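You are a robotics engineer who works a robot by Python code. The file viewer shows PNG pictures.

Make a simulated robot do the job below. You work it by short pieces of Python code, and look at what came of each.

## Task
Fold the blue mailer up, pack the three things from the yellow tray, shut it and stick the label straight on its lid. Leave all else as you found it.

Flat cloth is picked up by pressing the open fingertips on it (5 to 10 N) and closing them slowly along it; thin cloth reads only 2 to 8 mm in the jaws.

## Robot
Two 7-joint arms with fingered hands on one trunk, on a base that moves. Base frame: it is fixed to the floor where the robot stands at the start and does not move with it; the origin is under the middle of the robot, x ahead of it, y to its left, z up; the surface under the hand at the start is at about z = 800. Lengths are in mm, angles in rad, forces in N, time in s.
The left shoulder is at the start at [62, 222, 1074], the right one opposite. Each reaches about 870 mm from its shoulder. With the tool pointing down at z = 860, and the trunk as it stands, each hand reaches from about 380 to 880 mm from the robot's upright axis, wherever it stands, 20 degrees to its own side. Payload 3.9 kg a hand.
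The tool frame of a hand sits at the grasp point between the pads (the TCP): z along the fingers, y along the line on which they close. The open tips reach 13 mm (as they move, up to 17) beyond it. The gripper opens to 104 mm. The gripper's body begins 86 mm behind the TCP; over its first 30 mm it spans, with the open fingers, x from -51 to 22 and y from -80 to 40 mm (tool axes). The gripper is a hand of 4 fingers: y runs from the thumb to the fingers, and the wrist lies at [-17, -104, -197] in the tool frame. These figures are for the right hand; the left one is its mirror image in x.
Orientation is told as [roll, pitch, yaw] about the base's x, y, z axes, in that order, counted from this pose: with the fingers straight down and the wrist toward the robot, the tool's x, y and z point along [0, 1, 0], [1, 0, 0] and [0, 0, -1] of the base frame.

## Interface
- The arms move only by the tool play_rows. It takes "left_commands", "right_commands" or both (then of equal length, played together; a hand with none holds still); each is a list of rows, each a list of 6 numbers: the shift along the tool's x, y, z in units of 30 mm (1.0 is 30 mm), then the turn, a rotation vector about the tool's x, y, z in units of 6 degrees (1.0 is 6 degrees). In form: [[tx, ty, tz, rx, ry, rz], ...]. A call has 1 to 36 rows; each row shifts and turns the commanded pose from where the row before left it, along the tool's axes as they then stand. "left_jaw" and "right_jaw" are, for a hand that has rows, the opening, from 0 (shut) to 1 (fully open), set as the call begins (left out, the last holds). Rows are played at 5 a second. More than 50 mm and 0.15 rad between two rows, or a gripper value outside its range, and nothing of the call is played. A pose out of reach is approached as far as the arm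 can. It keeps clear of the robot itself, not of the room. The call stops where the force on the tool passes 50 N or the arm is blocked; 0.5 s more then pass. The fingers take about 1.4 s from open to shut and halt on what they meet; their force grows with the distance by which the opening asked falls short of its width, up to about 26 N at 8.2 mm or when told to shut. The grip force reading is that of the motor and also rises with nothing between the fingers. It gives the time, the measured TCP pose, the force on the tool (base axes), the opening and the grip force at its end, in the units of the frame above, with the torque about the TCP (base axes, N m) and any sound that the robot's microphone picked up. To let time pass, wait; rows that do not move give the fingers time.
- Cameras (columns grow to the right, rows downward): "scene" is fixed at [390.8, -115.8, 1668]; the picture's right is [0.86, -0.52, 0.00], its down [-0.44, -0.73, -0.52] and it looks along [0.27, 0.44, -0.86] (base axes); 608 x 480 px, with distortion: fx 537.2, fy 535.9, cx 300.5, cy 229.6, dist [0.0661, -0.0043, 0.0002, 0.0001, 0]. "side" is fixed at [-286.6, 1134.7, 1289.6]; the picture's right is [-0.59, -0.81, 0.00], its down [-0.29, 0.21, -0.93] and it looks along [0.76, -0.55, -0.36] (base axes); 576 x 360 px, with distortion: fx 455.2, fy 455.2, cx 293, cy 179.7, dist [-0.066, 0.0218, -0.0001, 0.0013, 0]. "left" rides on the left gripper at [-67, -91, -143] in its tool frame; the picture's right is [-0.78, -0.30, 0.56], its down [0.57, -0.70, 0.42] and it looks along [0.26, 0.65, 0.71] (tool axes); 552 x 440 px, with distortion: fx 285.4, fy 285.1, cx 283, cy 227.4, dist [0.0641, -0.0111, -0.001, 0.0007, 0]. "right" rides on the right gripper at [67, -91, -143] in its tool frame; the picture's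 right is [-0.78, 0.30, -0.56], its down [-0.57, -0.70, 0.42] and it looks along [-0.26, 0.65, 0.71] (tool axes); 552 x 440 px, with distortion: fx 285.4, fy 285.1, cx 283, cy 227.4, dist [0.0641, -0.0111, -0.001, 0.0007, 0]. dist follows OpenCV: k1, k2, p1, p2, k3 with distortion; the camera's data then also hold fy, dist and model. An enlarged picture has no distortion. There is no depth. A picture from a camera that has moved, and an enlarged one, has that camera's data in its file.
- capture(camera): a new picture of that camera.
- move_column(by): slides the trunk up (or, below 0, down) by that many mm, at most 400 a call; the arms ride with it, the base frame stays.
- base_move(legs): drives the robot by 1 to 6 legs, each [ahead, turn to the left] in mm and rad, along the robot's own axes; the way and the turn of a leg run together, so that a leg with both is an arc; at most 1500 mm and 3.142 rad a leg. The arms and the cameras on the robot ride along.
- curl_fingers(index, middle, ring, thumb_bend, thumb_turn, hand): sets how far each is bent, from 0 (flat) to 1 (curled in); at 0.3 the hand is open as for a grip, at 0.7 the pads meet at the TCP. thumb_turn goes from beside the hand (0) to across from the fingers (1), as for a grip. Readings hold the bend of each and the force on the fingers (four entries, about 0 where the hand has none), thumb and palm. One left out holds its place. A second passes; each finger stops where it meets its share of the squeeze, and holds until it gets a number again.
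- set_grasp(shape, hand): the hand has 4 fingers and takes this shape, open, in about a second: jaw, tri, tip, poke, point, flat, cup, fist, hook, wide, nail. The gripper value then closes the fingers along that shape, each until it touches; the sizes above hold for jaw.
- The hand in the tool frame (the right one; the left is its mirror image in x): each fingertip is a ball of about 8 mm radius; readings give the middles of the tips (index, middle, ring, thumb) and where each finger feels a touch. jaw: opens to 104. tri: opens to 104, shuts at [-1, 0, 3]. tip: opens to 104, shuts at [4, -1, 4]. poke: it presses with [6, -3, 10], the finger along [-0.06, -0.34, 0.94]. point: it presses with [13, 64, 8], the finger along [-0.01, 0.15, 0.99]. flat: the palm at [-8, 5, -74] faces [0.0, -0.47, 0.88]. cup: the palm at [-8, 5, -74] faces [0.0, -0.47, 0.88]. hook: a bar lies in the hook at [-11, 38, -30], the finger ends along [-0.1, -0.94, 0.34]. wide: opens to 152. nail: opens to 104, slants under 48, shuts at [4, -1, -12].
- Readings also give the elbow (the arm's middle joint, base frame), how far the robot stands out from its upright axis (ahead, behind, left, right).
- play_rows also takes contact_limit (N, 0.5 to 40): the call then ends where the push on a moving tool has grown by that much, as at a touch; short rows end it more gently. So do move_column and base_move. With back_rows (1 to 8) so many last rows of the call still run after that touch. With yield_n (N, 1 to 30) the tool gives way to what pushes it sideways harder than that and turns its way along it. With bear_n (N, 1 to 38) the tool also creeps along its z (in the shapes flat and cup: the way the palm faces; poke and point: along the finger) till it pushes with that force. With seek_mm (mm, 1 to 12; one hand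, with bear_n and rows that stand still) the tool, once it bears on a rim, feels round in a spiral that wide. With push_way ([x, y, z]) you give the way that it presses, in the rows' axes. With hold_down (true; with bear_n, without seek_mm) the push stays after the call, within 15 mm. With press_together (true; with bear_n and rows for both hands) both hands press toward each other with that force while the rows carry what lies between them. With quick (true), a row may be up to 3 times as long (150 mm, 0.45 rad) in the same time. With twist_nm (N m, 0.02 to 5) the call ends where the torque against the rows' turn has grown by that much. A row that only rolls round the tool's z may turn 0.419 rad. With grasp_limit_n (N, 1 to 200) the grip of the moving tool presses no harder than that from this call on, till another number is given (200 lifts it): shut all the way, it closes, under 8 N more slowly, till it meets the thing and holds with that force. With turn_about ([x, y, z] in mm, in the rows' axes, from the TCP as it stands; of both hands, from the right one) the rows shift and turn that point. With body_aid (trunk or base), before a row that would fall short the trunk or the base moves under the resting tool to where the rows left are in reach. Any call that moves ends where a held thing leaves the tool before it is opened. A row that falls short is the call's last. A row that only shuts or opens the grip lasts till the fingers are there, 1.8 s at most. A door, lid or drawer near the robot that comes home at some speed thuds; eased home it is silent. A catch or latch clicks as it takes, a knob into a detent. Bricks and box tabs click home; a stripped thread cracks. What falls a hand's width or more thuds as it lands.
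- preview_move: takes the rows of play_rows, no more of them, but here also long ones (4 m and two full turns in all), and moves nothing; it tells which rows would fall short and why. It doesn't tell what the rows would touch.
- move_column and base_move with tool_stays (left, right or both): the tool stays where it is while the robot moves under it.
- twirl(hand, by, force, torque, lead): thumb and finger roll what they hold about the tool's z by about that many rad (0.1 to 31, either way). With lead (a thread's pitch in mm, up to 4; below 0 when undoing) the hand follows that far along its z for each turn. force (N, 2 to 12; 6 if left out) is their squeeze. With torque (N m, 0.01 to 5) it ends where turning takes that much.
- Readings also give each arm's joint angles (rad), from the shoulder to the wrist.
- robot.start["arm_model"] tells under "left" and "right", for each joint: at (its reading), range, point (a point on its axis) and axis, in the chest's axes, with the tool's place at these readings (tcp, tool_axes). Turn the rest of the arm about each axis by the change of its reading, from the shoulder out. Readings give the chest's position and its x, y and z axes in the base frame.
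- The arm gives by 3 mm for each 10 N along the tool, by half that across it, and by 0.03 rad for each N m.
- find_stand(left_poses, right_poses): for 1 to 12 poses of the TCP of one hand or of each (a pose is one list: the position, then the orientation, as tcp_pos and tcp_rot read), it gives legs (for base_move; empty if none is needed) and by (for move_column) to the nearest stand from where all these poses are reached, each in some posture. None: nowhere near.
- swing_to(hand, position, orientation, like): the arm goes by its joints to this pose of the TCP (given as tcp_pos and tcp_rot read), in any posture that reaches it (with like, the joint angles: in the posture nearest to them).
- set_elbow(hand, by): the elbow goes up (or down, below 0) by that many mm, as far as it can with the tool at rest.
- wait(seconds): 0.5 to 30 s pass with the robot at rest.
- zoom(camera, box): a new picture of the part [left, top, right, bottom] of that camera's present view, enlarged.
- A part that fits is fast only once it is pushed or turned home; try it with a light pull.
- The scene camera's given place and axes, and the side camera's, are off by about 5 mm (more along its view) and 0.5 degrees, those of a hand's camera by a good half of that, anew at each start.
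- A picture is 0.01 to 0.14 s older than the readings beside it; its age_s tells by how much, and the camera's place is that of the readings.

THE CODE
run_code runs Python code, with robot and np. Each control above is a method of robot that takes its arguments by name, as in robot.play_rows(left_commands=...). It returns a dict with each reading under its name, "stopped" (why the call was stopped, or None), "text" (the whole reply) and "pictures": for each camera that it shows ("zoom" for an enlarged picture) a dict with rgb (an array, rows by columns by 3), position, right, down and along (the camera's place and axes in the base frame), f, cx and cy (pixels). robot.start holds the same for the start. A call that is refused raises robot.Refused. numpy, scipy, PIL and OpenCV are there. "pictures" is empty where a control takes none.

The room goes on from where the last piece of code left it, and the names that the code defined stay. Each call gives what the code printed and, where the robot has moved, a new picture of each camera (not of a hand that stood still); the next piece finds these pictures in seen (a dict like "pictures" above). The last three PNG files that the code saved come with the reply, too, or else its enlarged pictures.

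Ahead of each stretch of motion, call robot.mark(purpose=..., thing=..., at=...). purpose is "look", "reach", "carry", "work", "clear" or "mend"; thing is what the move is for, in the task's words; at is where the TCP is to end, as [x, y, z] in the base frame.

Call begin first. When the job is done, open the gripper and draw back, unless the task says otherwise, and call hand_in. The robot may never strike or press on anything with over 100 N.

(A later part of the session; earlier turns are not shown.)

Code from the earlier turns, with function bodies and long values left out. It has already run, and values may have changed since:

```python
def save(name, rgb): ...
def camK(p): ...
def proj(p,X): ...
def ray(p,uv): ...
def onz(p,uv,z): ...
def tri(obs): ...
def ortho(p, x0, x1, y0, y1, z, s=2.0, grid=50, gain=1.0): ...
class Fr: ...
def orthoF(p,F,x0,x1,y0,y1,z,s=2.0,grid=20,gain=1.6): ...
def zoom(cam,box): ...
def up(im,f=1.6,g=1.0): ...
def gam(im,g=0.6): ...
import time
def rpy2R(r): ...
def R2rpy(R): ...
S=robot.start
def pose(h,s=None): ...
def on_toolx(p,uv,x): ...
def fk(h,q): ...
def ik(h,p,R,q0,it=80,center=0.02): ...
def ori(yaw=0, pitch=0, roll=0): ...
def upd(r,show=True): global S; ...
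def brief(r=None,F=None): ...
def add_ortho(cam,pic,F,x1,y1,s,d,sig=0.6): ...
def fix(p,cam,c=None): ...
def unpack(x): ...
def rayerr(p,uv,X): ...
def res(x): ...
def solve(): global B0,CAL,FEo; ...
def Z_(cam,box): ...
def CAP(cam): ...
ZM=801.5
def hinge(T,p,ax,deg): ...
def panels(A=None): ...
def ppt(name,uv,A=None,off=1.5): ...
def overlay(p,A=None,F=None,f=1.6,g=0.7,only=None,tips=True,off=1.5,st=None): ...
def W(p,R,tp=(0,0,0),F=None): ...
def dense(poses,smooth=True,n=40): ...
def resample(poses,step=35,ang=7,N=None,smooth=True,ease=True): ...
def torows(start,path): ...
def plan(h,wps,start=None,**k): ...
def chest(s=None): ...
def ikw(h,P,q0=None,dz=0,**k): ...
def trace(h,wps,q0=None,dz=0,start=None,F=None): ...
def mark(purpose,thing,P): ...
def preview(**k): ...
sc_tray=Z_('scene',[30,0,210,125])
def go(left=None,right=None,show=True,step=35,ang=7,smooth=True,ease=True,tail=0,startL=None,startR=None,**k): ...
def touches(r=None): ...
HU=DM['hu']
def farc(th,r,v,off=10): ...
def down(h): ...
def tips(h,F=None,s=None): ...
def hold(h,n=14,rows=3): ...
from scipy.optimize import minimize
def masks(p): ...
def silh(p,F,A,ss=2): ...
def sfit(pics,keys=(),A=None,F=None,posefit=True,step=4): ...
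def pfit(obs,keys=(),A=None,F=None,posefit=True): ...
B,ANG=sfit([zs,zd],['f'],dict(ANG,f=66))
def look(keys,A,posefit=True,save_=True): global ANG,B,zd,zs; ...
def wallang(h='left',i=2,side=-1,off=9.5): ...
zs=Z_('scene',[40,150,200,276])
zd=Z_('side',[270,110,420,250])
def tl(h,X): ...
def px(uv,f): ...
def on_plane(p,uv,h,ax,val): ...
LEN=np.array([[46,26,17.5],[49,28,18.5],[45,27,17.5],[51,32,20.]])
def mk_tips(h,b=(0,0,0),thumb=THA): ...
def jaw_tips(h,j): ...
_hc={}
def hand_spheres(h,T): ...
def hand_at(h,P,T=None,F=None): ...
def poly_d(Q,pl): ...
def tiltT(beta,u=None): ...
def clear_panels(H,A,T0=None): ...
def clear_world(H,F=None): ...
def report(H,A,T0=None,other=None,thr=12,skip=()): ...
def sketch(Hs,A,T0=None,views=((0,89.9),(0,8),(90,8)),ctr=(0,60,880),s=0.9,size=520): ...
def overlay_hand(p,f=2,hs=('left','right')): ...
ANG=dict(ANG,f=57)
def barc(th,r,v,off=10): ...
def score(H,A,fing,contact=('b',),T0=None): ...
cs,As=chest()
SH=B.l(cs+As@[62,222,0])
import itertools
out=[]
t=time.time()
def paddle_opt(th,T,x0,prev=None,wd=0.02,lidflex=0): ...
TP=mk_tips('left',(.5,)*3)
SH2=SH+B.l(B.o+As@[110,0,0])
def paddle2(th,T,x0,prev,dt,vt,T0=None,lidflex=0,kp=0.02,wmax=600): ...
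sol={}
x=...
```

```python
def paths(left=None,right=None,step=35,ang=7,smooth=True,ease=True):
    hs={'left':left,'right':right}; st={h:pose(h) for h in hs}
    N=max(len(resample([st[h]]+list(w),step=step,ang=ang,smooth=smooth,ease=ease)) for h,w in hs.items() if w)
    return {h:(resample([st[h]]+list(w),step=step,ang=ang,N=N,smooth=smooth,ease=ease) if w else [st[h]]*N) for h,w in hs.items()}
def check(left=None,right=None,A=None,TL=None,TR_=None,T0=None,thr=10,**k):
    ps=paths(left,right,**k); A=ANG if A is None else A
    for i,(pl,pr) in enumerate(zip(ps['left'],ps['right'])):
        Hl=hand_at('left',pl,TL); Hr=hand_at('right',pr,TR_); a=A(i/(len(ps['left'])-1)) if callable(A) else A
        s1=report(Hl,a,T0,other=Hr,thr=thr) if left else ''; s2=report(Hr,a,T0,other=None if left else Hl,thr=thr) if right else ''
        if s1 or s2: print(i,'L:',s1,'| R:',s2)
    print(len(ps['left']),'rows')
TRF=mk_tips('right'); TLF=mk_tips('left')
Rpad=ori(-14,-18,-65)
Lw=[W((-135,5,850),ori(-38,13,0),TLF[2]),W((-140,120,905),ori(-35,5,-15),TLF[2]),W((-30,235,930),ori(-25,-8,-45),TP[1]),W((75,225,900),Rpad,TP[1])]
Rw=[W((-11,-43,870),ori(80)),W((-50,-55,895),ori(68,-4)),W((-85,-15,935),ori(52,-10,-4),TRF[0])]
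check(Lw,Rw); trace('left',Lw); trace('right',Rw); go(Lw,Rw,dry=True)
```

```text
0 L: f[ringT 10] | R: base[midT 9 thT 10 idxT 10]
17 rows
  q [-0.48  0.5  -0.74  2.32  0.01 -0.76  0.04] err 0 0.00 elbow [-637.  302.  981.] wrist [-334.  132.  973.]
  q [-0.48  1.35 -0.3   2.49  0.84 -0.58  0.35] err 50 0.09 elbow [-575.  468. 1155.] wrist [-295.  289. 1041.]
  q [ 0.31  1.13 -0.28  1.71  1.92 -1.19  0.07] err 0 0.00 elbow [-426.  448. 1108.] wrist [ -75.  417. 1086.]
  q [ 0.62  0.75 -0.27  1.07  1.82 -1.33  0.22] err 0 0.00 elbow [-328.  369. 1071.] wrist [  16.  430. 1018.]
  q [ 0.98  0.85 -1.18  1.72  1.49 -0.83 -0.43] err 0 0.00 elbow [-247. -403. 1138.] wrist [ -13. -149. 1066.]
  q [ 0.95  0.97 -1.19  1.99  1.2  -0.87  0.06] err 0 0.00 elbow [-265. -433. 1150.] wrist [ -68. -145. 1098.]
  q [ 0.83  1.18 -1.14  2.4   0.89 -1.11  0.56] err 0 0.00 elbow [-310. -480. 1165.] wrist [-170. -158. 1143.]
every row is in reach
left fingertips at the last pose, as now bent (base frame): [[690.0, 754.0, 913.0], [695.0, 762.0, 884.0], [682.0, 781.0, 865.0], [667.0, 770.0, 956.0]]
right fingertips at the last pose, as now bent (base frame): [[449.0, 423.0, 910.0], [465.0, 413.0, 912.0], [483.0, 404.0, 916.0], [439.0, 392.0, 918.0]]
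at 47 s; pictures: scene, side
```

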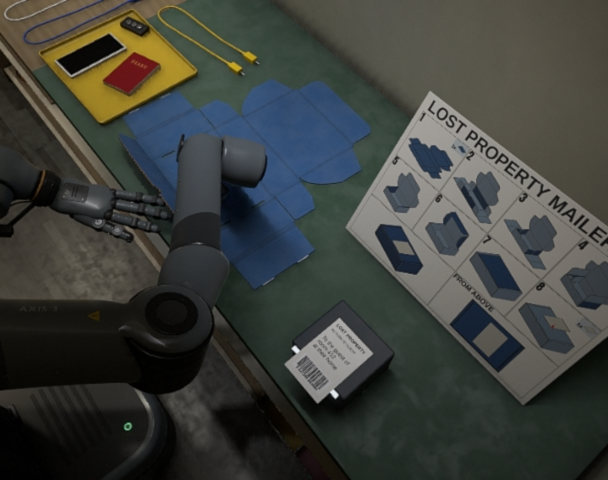

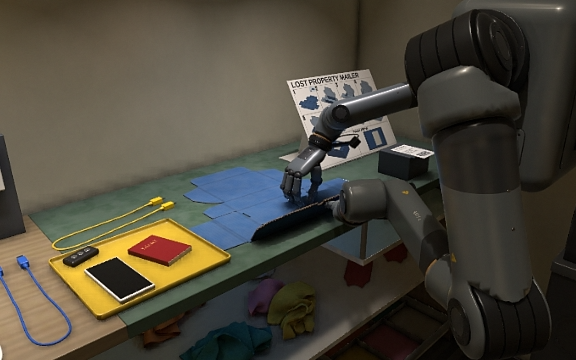

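```python
for q4 in (0.3,0.6,1,2,2.3,2.4,2.49):
    p,R,pts,_=fk('right',[0.8,0.8,-1,q4,0.5,-1,0.5]); print(q4,np.round(np.linalg.norm(pts[5]-pts[1])),end='; ')
print()
def ikd(h,P,q0,dx=0,dz=0):
    c,A=chest(); c=c+A@[dx,0,dz]; q,e,er,pts=ik(h,A.T@(P[0]-c),A.T@P[1],q0,it=60); return q,e,er,pts@A.T+c
def traced(h,wps,dx=0,dz=0,q0=None):
    q=S[h+'_joint angles'] if q0 is None else q0
    for w in wps:
        q,e,er,pts=ikd(h,w,q,dx,dz); print('  q',np.round(q,2),'err %.0f %.2f'%(e,er),'elbow',np.round(B.l(pts[3])),'wrist',np.round(B.l(pts[5])))
    return q
Rt=ori(72,5,-10)
def fin(th,r,v,off=10): return farc(th,r,v,-off)
tiltw=[W(fin(th,54,-60),Rt,TRF[0]) for th in (57,40,25,12,3)]
Rh=ori(50,8,0); HOLD=W((-14,15,811.5),Rh,TRF[1])
pre=W((-85,-60,905),Rt,TRF[0])
traced('right',[pre]+tiltw+[HOLD],dx=105)
for th,P in zip((57,40,25,12,3),tiltw):
    be=max(0,57-th-26); print(th,report(hand_at('right',P,TRF),dict(ANG,f=th+be),tiltT(be),thr=8))
for f_ in (57,45,35): print('hold',f_,report(hand_at('right',HOLD,TRF),dict(ANG,f=f_,b=143,l=10),thr=10))
traced('left',[W(sol[k][:3],ori(*sol[k][3:]),TP[1]) for k in sorted(sol)],dx=105,q0=[0.62,0.75,-0.27,1.07,1.82,-1.33,0.22])
save('a.png',sketch([hand_at('left',W(sol[143][:3],ori(*sol[143][3:]),TP[1]),TP),hand_at('right',HOLD,TRF)],dict(ANG,b=143,l=10),ctr=(-40,20,880)))
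```

```text
0.3 639.0; 0.6 631.0; 1 598.0; 2 420.0; 2.3 345.0; 2.4 318.0; 2.49 294.0; 
  q [ 0.4   1.59 -1.2   2.49  0.49 -0.4   0.26] err 24 0.04 elbow [-318. -533. 1213.] wrist [-140. -274. 1058.]
  q [ 0.28  1.45 -1.21  2.41  0.32 -0.38  0.27] err 0 0.00 elbow [-323. -529. 1169.] wrist [-158. -263. 1012.]
  q [ 0.22  1.45 -1.22  2.4   0.22 -0.37  0.32] err 0 0.00 elbow [-331. -529. 1164.] wrist [-172. -263. 1003.]
  q [ 0.2   1.43 -1.24  2.38  0.13 -0.35  0.37] err 0 0.00 elbow [-335. -529. 1159.] wrist [-182. -263.  993.]
  q [ 0.19  1.41 -1.26  2.35  0.06 -0.33  0.41] err 0 0.00 elbow [-336. -528. 1153.] wrist [-188. -263.  982.]
  q [ 0.19  1.4  -1.28  2.33  0.01 -0.32  0.45] err 0 0.00 elbow [-336. -526. 1149.] wrist [-191. -263.  974.]
  q [ 0.15  0.94 -1.15  2.17  0.03 -0.65  0.66] err 0 0.00 elbow [-326. -463. 1033.] wrist [-159. -168.  958.]
57 f[idxT 1 idx3 1 idx2 3]
40 f[idxT 1 idx3 3 idx2 7]
25 f[idxT 0 idx3 4]
12 f[idxT 0 idx3 4]
3 f[idxT 0 idx3 5 midT 5] table[idxT 6]
hold 57 base[midT 0 idxT 1 ringT 3 mid3 4] f[th3 -10 th2 -5 thT -5 th1 -3] l[palm -4 ring1 4 collar 10] t[collar -4 palm 3] efR[palm 10] dR[palm -9 collar 4] table[midT 4 idxT 4 ringT 6 mid3 7]
hold 45 base[midT 0 idxT 1 ringT 3 mid3 4] f[th1 -15 th2 -13 th3 -8 thT 2] l[palm -4 ring1 4 collar 10] t[collar -4 palm 3] dR[palm -9 collar 4] table[midT 4 idxT 4 ringT 6 mid3 7]
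hold 35 base[midT 0 idxT 1 ringT 3 mid3 4] f[th1 -9 th2 -8 th3 -1 thT 7] l[palm -4 ring1 4 collar 10] t[collar -4 palm 3] dR[palm -9 collar 4] table[midT 4 idxT 4 ringT 6 mid3 7]
  q [ 0.59  0.58 -0.27  1.19  1.64 -1.23  0.33] err 0 0.00 elbow [-220.  336. 1039.] wrist [130. 344. 997.]
  q [ 0.61  0.61 -0.27  1.19  1.71 -1.38  0.31] err 0 0.00 elbow [-217.  342. 1047.] wrist [ 135.  350. 1015.]
  q [ 0.56  0.66 -0.27  1.28  1.79 -1.44  0.28] err 0 0.00 elbow [-230.  355. 1045.] wrist [ 122.  353. 1020.]
  q [ 0.34  0.75 -0.25  1.67  1.77 -1.28  0.4 ] err 0 0.00 elbow [-290.  384. 1029.] wrist [  58.  330. 1034.]
  q [ 0.26  0.77 -0.27  1.81  1.74 -1.2   0.45] err 0 0.00 elbow [-312.  390. 1024.] wrist [  31.  307. 1031.]
  q [ 0.2   0.77 -0.29  1.86  1.72 -1.16  0.44] err 0 0.00 elbow [-329.  392. 1019.] wrist [  12.  299. 1013.]
  q [ 0.16  0.77 -0.31  1.87  1.71 -1.14  0.41] err 0 0.00 elbow [-339.  391. 1016.] wrist [  1. 297. 998.]
  q [ 0.14  0.76 -0.32  1.87  1.71 -1.13  0.39] err 0 0.00 elbow [-345.  390. 1012.] wrist [ -7. 295. 985.]
at 47 s; pictures: a.png
```

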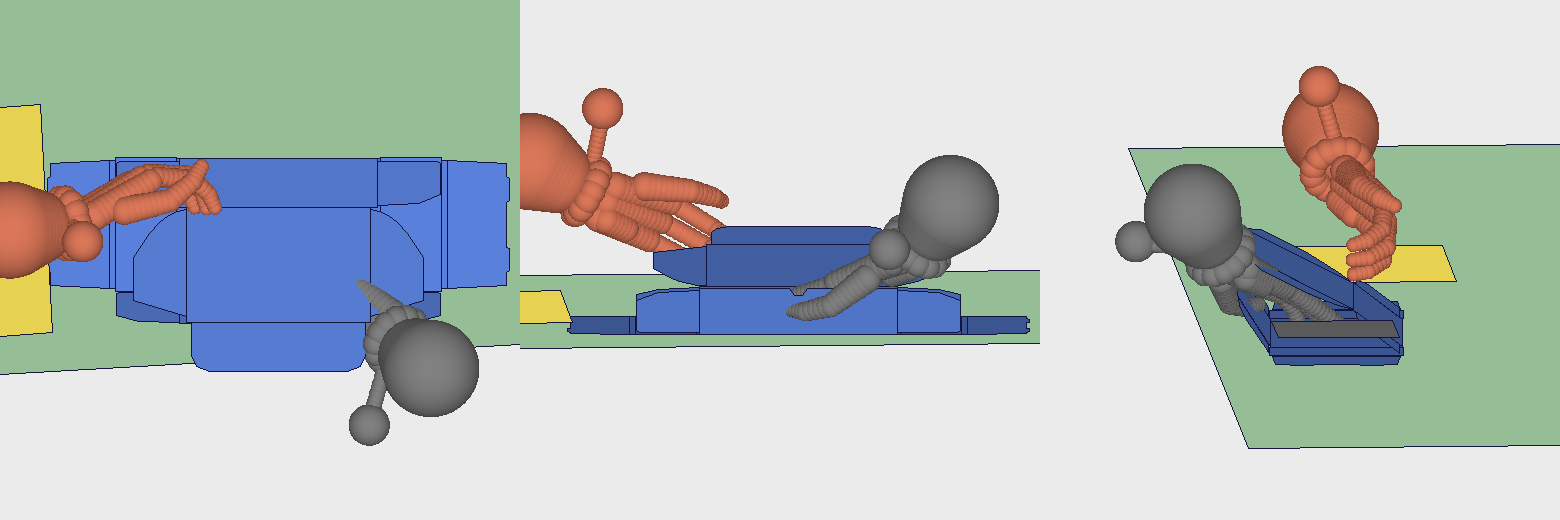

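```python
Lw=[W((-135,5,850),ori(-38,13,0),TLF[2]),W((-125,130,905),ori(-40,8,-15),TLF[2]),W((-10,235,925),ori(-27,-8,-45),TP[1]),W((105,225,885),Rpad,TP[1])]
Rw=[W((-11,-45,865),ori(80)),W((-45,-90,885),ori(76,2,-5)),W((-88,-60,930),Rt,TRF[0])]
check(Lw,Rw); traced('right',Rw[-1:],dx=75)
r=go(Lw,Rw,dry=True)
if 'every row is in reach' in r['text']:
    mark('reach','blue mailer',Lw[-1])
    go(Lw,Rw)
    upd(robot.set_grasp(shape='flat',hand='right'),False)
    upd(robot.curl_fingers(index=0.5,middle=0.5,ring=0.5,thumb_bend=0.0,thumb_turn=0.0,hand='left'),False)
    upd(robot.base_move(legs=[[75,0]],tool_stays='right'))
    print(S['left_fingertips'],S['right_fingertips'],S['robot x, y, heading'],S['chest position'])
```

```text
0 L: f[ringT 10] | R: base[midT 8 thT 8 idxT 8]
18 rows
  q [ 0.47  1.59 -1.11  2.49  0.75 -0.45  0.12] err 25 0.05 elbow [-338. -532. 1220.] wrist [-142. -275. 1084.]
every row is in reach
left fingertips at the last pose, as now bent (base frame): [[720.0, 757.0, 897.0], [725.0, 765.0, 869.0], [711.0, 784.0, 850.0], [697.0, 773.0, 941.0]]
right fingertips at the last pose, as now bent (base frame): [[481.0, 374.0, 886.0], [499.0, 370.0, 890.0], [518.0, 367.0, 896.0], [481.0, 341.0, 886.0]]
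t 48.2 stopped: stopped in row 4 (right hand): the held thing left the tool; the commanded pose is now the measured one
  L box [-228.8   52.7  819.3] rpy [ -3.4 -11.6 -38.3] F [ 0.2 -0.8  0. ] w 0.4 ff [0.0, 0.0, 0.0, 0.0, 0.1, 0.1]
  R box [-12.5 -47.6 824.7] rpy [ 1.1  0.3 81.8] F [-0.1  0.   0.5] w 21.1 ff [0.1, 0.0, 0.0, 0.0, 0.1, 0.0]
t 57.0 stopped: None
  L box [-156.9   57.4  820.3] rpy [ -3.6 -11.7 -38.1] F [ 0.7  0.3 -0.1] w 141.7 ff [0.0, 0.1, 0.1, 0.0, 0.1, 0.0]
  R box [-13.  -45.1 825.8] rpy [ 1.1  0.4 81.8] F [ 0.1 -0.2  0.6] w 95.9 ff [0.0, 0.0, 0.1, 0.1, 0.1, 0.0]
[[-9.8, 34.0, 3.7], [10.6, 34.1, 3.5], [31.6, 33.5, 0.4], [-107.0, -47.6, -88.8]] [[16.5, 94.8, -23.4], [-10.5, 105.3, -19.5], [-38.6, 97.7, -23.5], [41.3, 55.8, -47.3]] [79.0, 444.8, 0.13] [77.3, 445.7, 1220.8]
at 57 s; pictures: scene, right, left, side
```

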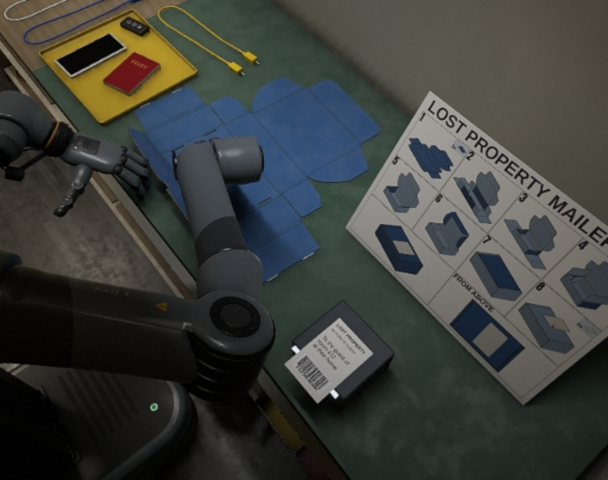

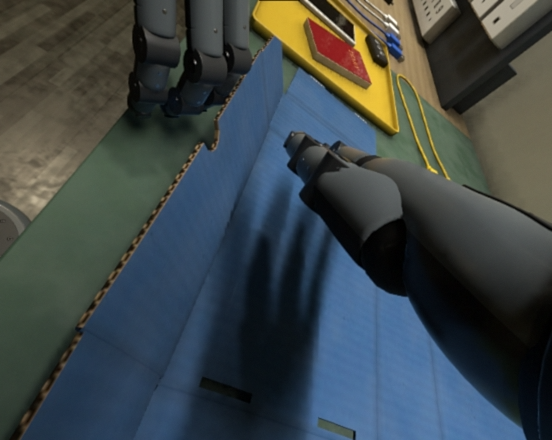

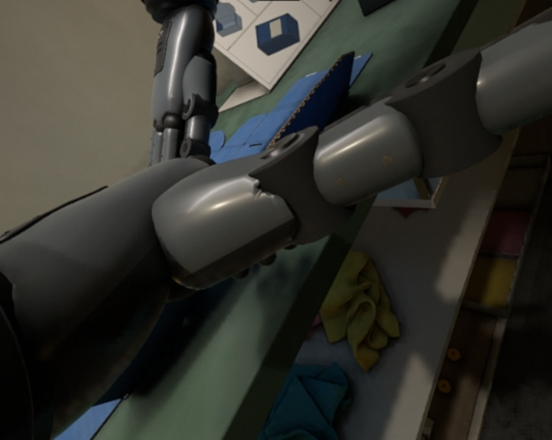

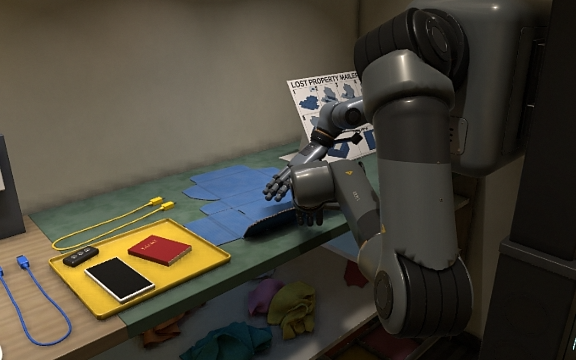

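```python
def look(keys,A,posefit=True,save_=True,hand='right',step=4):
    global B,ANG,zs,zd
    zs=Z_('scene',[90,50,400,295]); zd=Z_('side',[150,100,420,290])
    B,ANG=sfit([zs,zd],keys,A,posefit=posefit,step=step)
    if save_: save('a.png',overlay(zs,f=1.8)); save('b.png',overlay(CAP(hand),f=2)); save('c.png',overlay(zd,f=1.8))
look(['f'],dict(ANG,f=57),step=8)
print(tips('left'),tips('right'))
a=Z_('scene',[30,0,210,125])['rgb'].astype(float); save('c.png',np.hstack([a,np.clip(abs(a-sc_tray['rgb'])*3,0,255)]))
print(report(hand_at('left',pose('left')),ANG),'|',report(hand_at('right',pose('right')),ANG))
```

```text
pose in B0 [27.3  2.4] -5.01 deg {'f': np.float64(53.8)} cost 17977 -> 4545
[[-156.4   24.   824.2]
 [-144.1   40.2  823.1]
 [-132.3   57.9  824.7]
 [-290.8    9.6  904. ]] [[-36.1  50.4 848.8]
 [ -8.1  57.8 844.4]
 [ 19.   47.2 847.9]
 [-64.6  14.6 873.5]]
f[ring2 0 ring1 4 mid2 8 mid1 9] |
at 57 s; pictures: a.png, b.png, c.png
```

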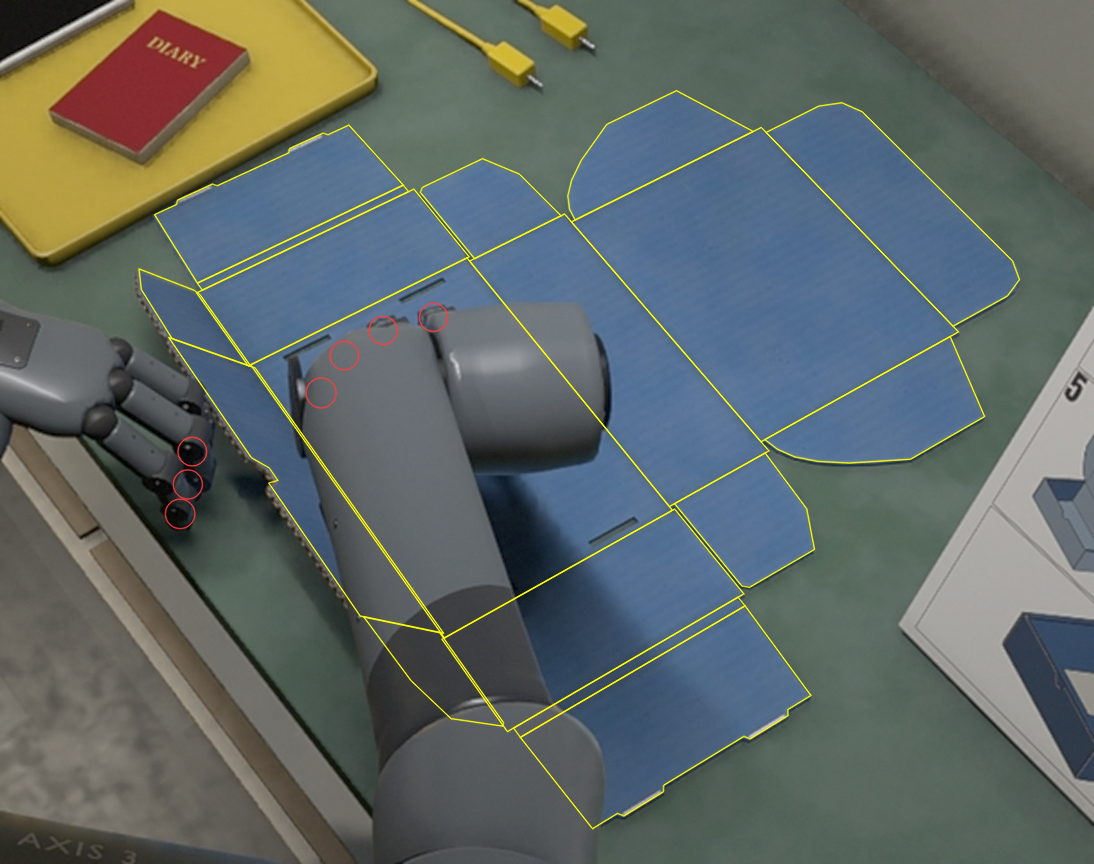

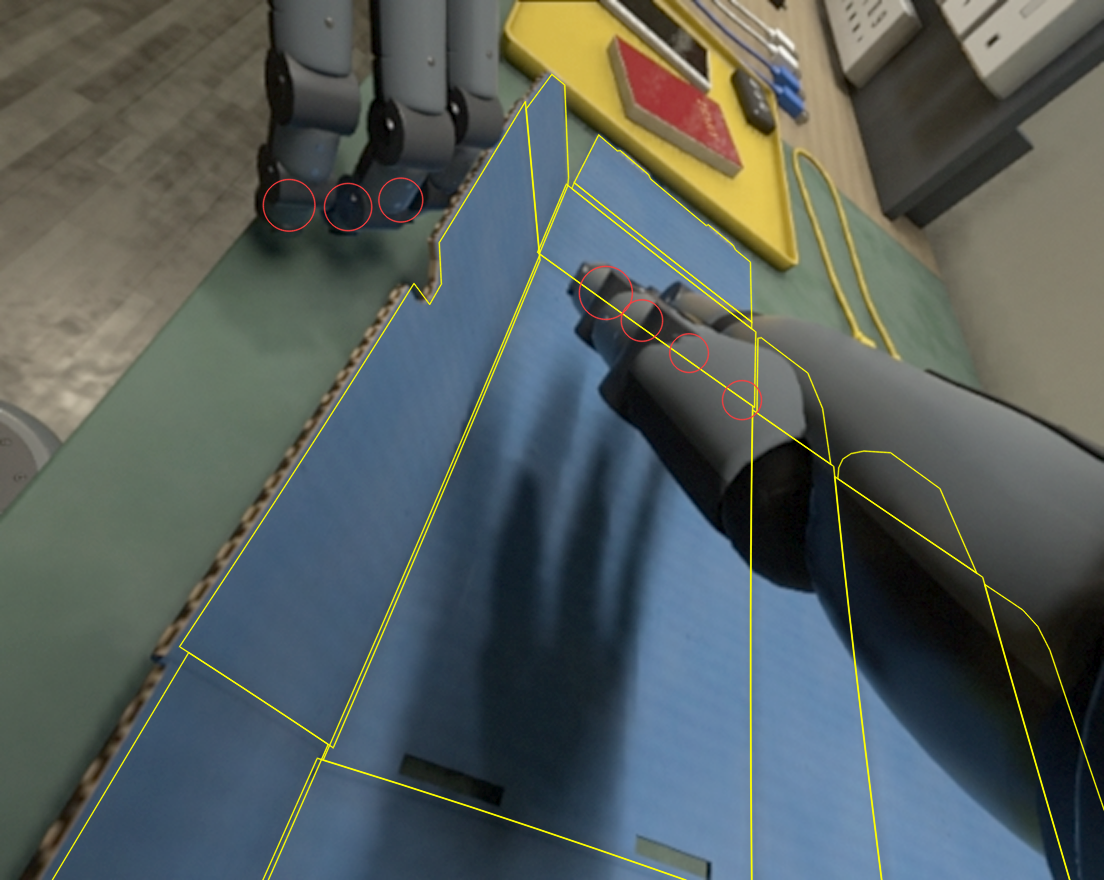

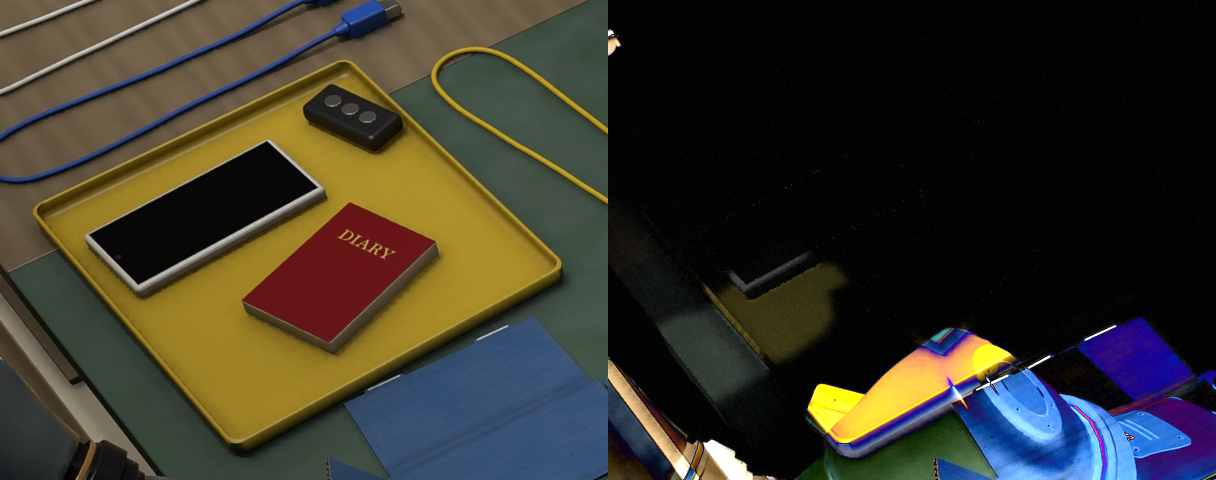

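```python
class Halt(Exception): pass
def ok():
    if S['stopped']: raise Halt(S['stopped'])
TP=np.array(S['left_fingertips'],float); TRF=np.array(S['right_fingertips'],float); TRS=TRF.copy(); TRS[3]=[107,-47.6,-88.8]
cs,As=chest(); SH2=B.l(cs+As@[75,222,0]); print(SH2)
x=np.array([*barc(90,100,120),-22,-15,-65.]); sol={}
for th,dt,vt in ((90,120,115),(70,135,125),(55,145,128),(42,150,130),(34,150,132)):
    x=paddle2(th,TP,np.r_[barc(th,dt-20,vt),x[3:]],x.copy(),dt,vt,wmax=605); sol[th]=x
x=sol[90]
for th,dt,vt in ((105,100,105),(120,88,97),(132,80,95),(143,75,93)):
    x=paddle2(th,TP,np.r_[barc(th,dt+15,vt,18),x[3:]],x.copy(),dt,vt); sol[th]=x
def PS(x): return W(x[:3],ori(*x[3:]),TP[1])
traced('left',[PS(sol[k]) for k in sorted(sol)],q0=[0.62,0.75,-0.27,1.07,1.82,-1.33,0.22])
for yaw,pit,u,v in ((50,8,-14,15),(35,8,-14,15),(25,8,-14,10),(35,2,-20,15),(35,12,-10,15)):
    HOLD=W((u,v,811.5),ori(yaw,pit,0),TRF[1]); print(yaw,pit,report(hand_at('right',HOLD,TRS),dict(ANG,b=143,l=10),thr=10,skip=('table',))); traced('right',[HOLD])
```

```text
[-454.817  180.895 1220.8  ]
90 [ 83. 102. 938. -22. -15. -65.] ringT d 120 v 115 wr 547 l[midT 0 idxT 1 mid3 6 idx3 6] dL[ringT 0 midT 0 ring3 5 idxT 5]
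70 [127. 135. 907. -22. -15. -65.] idxT d 135 v 125 wr 605 dL[idxT 0 idx3 4 midT 5]
55 [162. 138. 897. -13. -13. -63.] idxT d 145 v 128 wr 607 dL[idxT -0 idx3 2 idx1 6]
42 [186. 139. 876.  -4. -17. -67.] idxT d 149 v 130 wr 609 dL[idxT 0 idx3 1 idx2 3 idx1 3]
34 [195. 138. 859.   3. -23. -75.] idxT d 149 v 132 wr 609 dL[idxT 0 idx3 1 idx2 3 idx1 5]
105 [ 57.  92. 918. -22. -15. -65.] ringT d 100 v 105 wr 528 l[ringT 0 midT 5 ring3 6] dL[ringT 0 ring3 5]
120 [ 38.  84. 899. -22. -15. -65.] ringT d 88 v 97 wr 516 l[ringT 0 ring3 4] dL[ringT 1 ring3 5]
132 [ 27.  82. 884. -22. -15. -65.] ringT d 80 v 95 wr 513 b[ringT 6] l[ringT 0 ring3 4] dL[ringT 2 ring3 5]
143 [ 20.  80. 871. -22. -15. -65.] ringT d 75 v 93 wr 511 b[ringT 2 ring3 4] l[ringT 0 ring3 3] dL[ringT 4 ring3 5]
  q [ 0.59  0.45 -0.2   1.07  1.55 -1.    0.53] err 0 0.00 elbow [-271.  294. 1023.] wrist [ 74. 325. 956.]
  q [ 0.64  0.47 -0.19  1.07  1.52 -1.12  0.38] err 0 0.00 elbow [-261.  298. 1034.] wrist [ 86. 332. 986.]
  q [ 0.67  0.52 -0.21  1.1   1.58 -1.26  0.24] err 0 0.00 elbow [-258.  309. 1045.] wrist [  92.  340. 1013.]
  q [ 0.67  0.56 -0.23  1.11  1.68 -1.39  0.21] err 0 0.00 elbow [-260.  319. 1051.] wrist [  90.  348. 1020.]
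  q [ 0.51  0.66 -0.27  1.5   1.72 -1.3   0.41] err 0 0.00 elbow [-304.  349. 1036.] wrist [  47.  315. 1051.]
  q [ 0.41  0.68 -0.3   1.6   1.71 -1.24  0.42] err 0 0.00 elbow [-328.  356. 1026.] wrist [  21.  305. 1030.]
  q [ 0.35  0.69 -0.31  1.66  1.7  -1.2   0.41] err 0 0.00 elbow [-346.  358. 1018.] wrist [   2.  297. 1012.]
  q [ 0.31  0.69 -0.32  1.67  1.69 -1.18  0.39] err 0 0.00 elbow [-356.  358. 1013.] wrist [ -9. 295. 996.]
  q [ 0.29  0.68 -0.33  1.68  1.68 -1.16  0.37] err 0 0.00 elbow [-363.  357. 1009.] wrist [-17. 293. 983.]
50 8 base[midT 0 idxT 3 ringT 3 mid3 4] f[palm 2 th1 3] l[palm -5 ring1 4 collar 9] t[collar -5 palm 3] dR[palm -9 collar 4]
  q [ 0.25  0.88 -1.12  2.08  0.15 -0.66  0.62] err 0 0.00 elbow [-334. -460. 1027.] wrist [-158. -167.  958.]
35 8 base[midT 0 idxT 3 ringT 3 mid3 4] f[palm -5 idx1 2] l[palm 7] t[collar -15 wrist -9 palm 6]
  q [ 0.11  0.69 -1.09  2.06 -0.17 -0.88  0.86] err 0 0.00 elbow [-372. -424.  985.] wrist [-201. -124.  958.]
25 8 base[midT 0 idxT 3 ringT 3 mid3 4] f[palm -7 idx1 -1] t[collar -11 wrist -2]
  q [ 0.04  0.57 -1.09  2.03 -0.34 -1.01  0.98] err 0 0.00 elbow [-394. -394.  963.] wrist [-222.  -94.  958.]
35 2 base[midT 0 idxT 4 ringT 4 mid3 5] f[palm 3 idx1 6] l[palm -5 ring1 6 mid1 10] t[collar -14 palm -9 wrist -8] dR[palm 6]
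  q [ 0.2   0.72 -1.13  2.13 -0.03 -1.03  0.86] err 0 0.00 elbow [-345. -426.  994.] wrist [-193. -114.  981.]
35 12 base[midT 0 idxT 2 ringT 3 mid3 4] f[palm -11 idx1 -0] t[collar -7 wrist -3] efR[palm 7]
  q [ 0.05  0.67 -1.06  2.01 -0.27 -0.77  0.87] err 0 0.00 elbow [-389. -419.  979.] wrist [-204. -129.  941.]
at 57 s; pictures: none, as the robot has not moved
```

```python
mark('reach','blue mailer',W(fin(57,54,-55),Rt,TRF[0]))
upd(robot.curl_fingers(thumb_bend=0.0,thumb_turn=0.0,hand='right')); ok(); print(S['right_fingertips'])
TRF=np.array(S['right_fingertips'],float)
xw=sol[42].copy(); xw[1]+=70
Lw=[W((-158,75,826),ori(-40,12,-5),TP[1]),W((-140,190,850),ori(-45,12,-18),TP[1]),W((-40,255,885),ori(-32,2,-40),TP[1]),W((90,245,885),ori(-14,-10,-60),TP[1]),PS(xw)]
Rt=ori(72,5,-10)
Rw=[W((-45,20,856),ori(79,2,-3),TRF[0]),W((-80,-45,858),Rt,TRF[0]),W(fin(66,54,-55),Rt,TRF[0])]
check(Lw,Rw); traced('left',Lw); traced('right',Rw); r=go(Lw,Rw,dry=True)
```

```text
t 58.3 stopped: None
  L box [-177.8   52.1  820.2] rpy [ -3.6 -11.7 -36.3] F [-0.  -0.1 -0.3] w 141.7 ff [0.0, 0.0, 0.0, 0.0, 0.0, 0.0]
  R box [-30.6 -45.8 825.8] rpy [ 1.1  0.4 83.6] F [ 0.5 -0.1 -0.3] w 119.3 ff [0.0, 0.0, 0.1, 0.1, 0.1, 0.1]
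[[16.5, 94.8, -23.4], [-10.5, 105.3, -19.5], [-38.6, 97.7, -23.5], [100.0, -0.6, -66.9]]
0 L: f[ring2 8] | R: 
2 L: efL[ring2 10] | R: 
3 L: efL[ring2 7] | R: 
18 rows
  q [-0.44  0.96 -0.61  2.45  0.39 -0.6   0.14] err 0 0.00 elbow [-564.  398. 1055.] wrist [-278.  207.  992.]
  q [ 0.56  1.74 -1.54  2.14  0.11  0.37  1.08] err 0 0.00 elbow [-434.  470. 1254.] wrist [-216.  361. 1005.]
  q [ 0.7   1.53 -1.4   1.57 -0.23  0.86  1.99] err 0 0.00 elbow [-383.  464. 1215.] wrist [ -91.  444. 1029.]
  q [ 0.91  1.15 -1.55  1.06 -0.03  0.99  2.46] err 0 0.00 elbow [-291.  419. 1162.] wrist [  16.  445. 1002.]
  q [ 1.02  0.8  -1.68  0.63  0.14  0.99  2.7 ] err 0 0.00 elbow [-227.  346. 1127.] wrist [ 86. 402. 986.]
  q [ 0.64  1.04 -1.13  2.09  1.08 -0.71 -0.2 ] err 0 0.00 elbow [-252. -470. 1106.] wrist [ -60. -186. 1024.]
  q [ 0.29  1.27 -1.03  2.31  0.63 -0.54  0.03] err 0 0.00 elbow [-336. -522. 1123.] wrist [-143. -249. 1016.]
  q [ 0.26  1.3  -1.02  2.32  0.63 -0.51  0.02] err 0 0.00 elbow [-344. -527. 1129.] wrist [-150. -259. 1013.]
every row is in reach
left fingertips at the last pose, as now bent (base frame): [[766.0, 734.0, 894.0], [760.0, 742.0, 875.0], [755.0, 753.0, 858.0], [725.0, 782.0, 1037.0]]
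right fingertips at the last pose, as now bent (base frame): [[503.0, 462.0, 855.0], [534.0, 465.0, 857.0], [557.0, 449.0, 865.0], [392.0, 390.0, 873.0]]
at 58 s; pictures: scene, right, side
```

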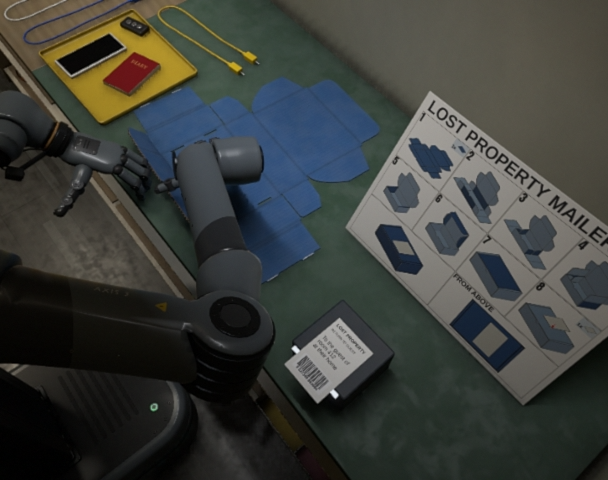

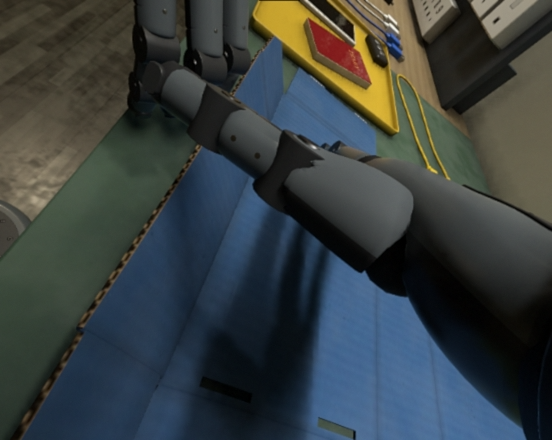

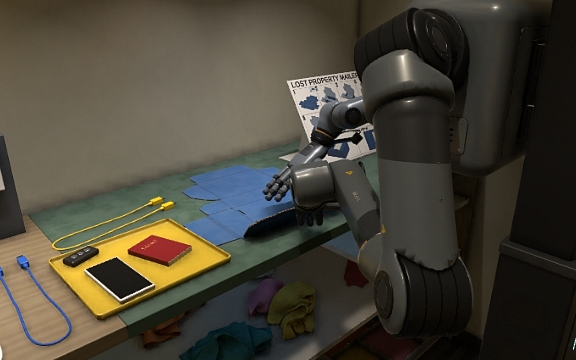

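```python
def ftrace(h,wps,q0=None,start=None,every=2,**k):
    q=S[h+'_joint angles'] if q0 is None else q0; st=start or pose(h); out=[]
    for P in resample([st]+list(wps),step=30,ang=6):
        q,e,er,pts=ikw(h,P,q,it=12,center=0.01); out.append(np.r_[q,e])
    out=np.array(out); print(' q4',np.round(out[::every,3],1),'\n q5',np.round(out[::every,4],1),'\n q6',np.round(out[::every,5],1),'\n q7',np.round(out[::every,6],1),'maxerr %.0f'%out[:,7].max()); return q
ftrace('left',Lw)
Lw=[W((-156,75,826),ori(-37,10,-6),TP[1]),W((-135,195,845),ori(-33,2,-18),TP[1]),W((-40,250,875),ori(-24,-6,-38),TP[1]),W((90,245,882),ori(-12,-12,-58),TP[1]),PS(xw)]
ftrace('left',Lw); TRF[3]=[107,-47.6,-88.8]; check(Lw,Rw,TR_=TRF); r=go(Lw,Rw,dry=True)
```

```text
q4 [2.4 2.5 2.4 2.2 2.  1.7 1.5 1.3 1.1 0.9] 
 q5 [0.3 0.9 1.5 1.8 1.9 2.  2.  1.9 1.9 1.8] 
 q6 [-0.8 -0.7 -0.7 -0.9 -1.1 -1.2 -1.2 -1.2 -1.2 -1.2] 
 q7 [-0.1 -0.3 -0.5 -0.6 -0.5 -0.3 -0.1  0.   0.1  0.2] maxerr 0
 q4 [2.4 2.5 2.4 2.3 2.  1.8 1.6 1.3 1.  0.9] 
 q5 [0.3 0.7 1.1 1.4 1.6 1.7 1.7 1.7 1.7 1.7] 
 q6 [-0.9 -0.9 -0.9 -1.1 -1.2 -1.2 -1.3 -1.3 -1.2 -1.2] 
 q7 [-0.1 -0.1 -0.2 -0.1 -0.1  0.   0.1  0.2  0.2  0.2] maxerr 0
0 L: f[ring2 7 ring1 9] | R: 
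1 L: f[ring2 8] | R: 
2 L: efL[ring2 6] | R: 
3 L: efL[ring2 6] | R: 
17 rows
every row is in reach
left fingertips at the last pose, as now bent (base frame): [[766.0, 733.0, 894.0], [760.0, 742.0, 875.0], [755.0, 753.0, 858.0], [725.0, 781.0, 1038.0]]
right fingertips at the last pose, as now bent (base frame): [[503.0, 462.0, 855.0], [534.0, 465.0, 857.0], [557.0, 449.0, 865.0], [392.0, 391.0, 873.0]]
at 58 s; pictures: scene, side
```

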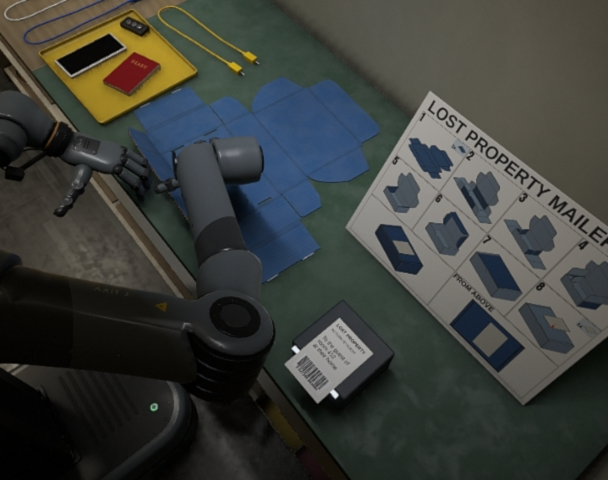

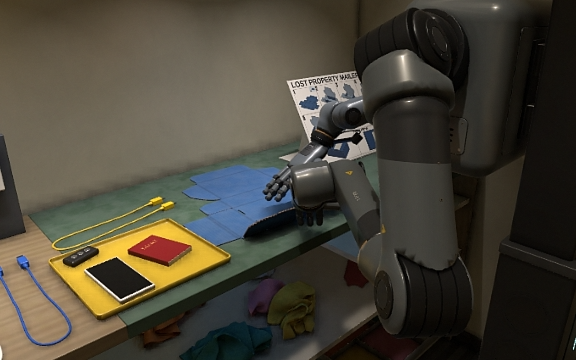

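```python
Lw[0]=W((-160,75,826),ori(-37,10,-6),TP[1]); Lw[1]=W((-146,195,845),ori(-33,3,-18),TP[1])
mark('reach','blue mailer',Lw[-1])
go(Lw,Rw,tail=1); ok()
print(tips('left'),tips('right'),S['right_fingertips'],S['left_joint angles'],S['right_joint angles'])
look(['f'],ANG,hand='left')
```

```text
t 62.4 stopped: None
  L box [158.  210.1 895.6] rpy [-67.   17.   -3.7] F [ 1.4 -0.2 -0.6] w 141.7 ff [0.0, 0.1, 0.0, 0.0, 0.0, 0.0]
  R box [ -96.  -150.2  824.5] rpy [-10.   -4.8  72. ] F [ 0.2 -0.   0.3] w 163.1 ff [0.0, 0.0, 0.0, 0.2, 0.1, 0.0]
[[ 192.1  200.6  892.9]
 [ 187.3  209.1  875. ]
 [ 182.7  219.6  856.6]
 [ 154.   250.3 1036.9]] [[ -86.6  -55.7  852.6]
 [ -57.4  -54.3  854.3]
 [ -34.4  -70.5  862.5]
 [-227.7 -159.9  888.5]] [[16.5, 94.8, -23.4], [-10.5, 105.3, -19.5], [-38.6, 97.7, -23.5], [108.5, -44.4, -88.2]] [0.73, 0.557, -0.18, 0.843, 1.651, -1.213, 0.209] [0.379, 1.353, -1.168, 2.318, 0.538, -0.445, 0.154]
pose in B0 [27.2  2.5] -4.98 deg {'f': np.float64(52.9)} cost 4053 -> 4024
at 62 s; pictures: scene, right, left, side, a.png, b.png, c.png
```

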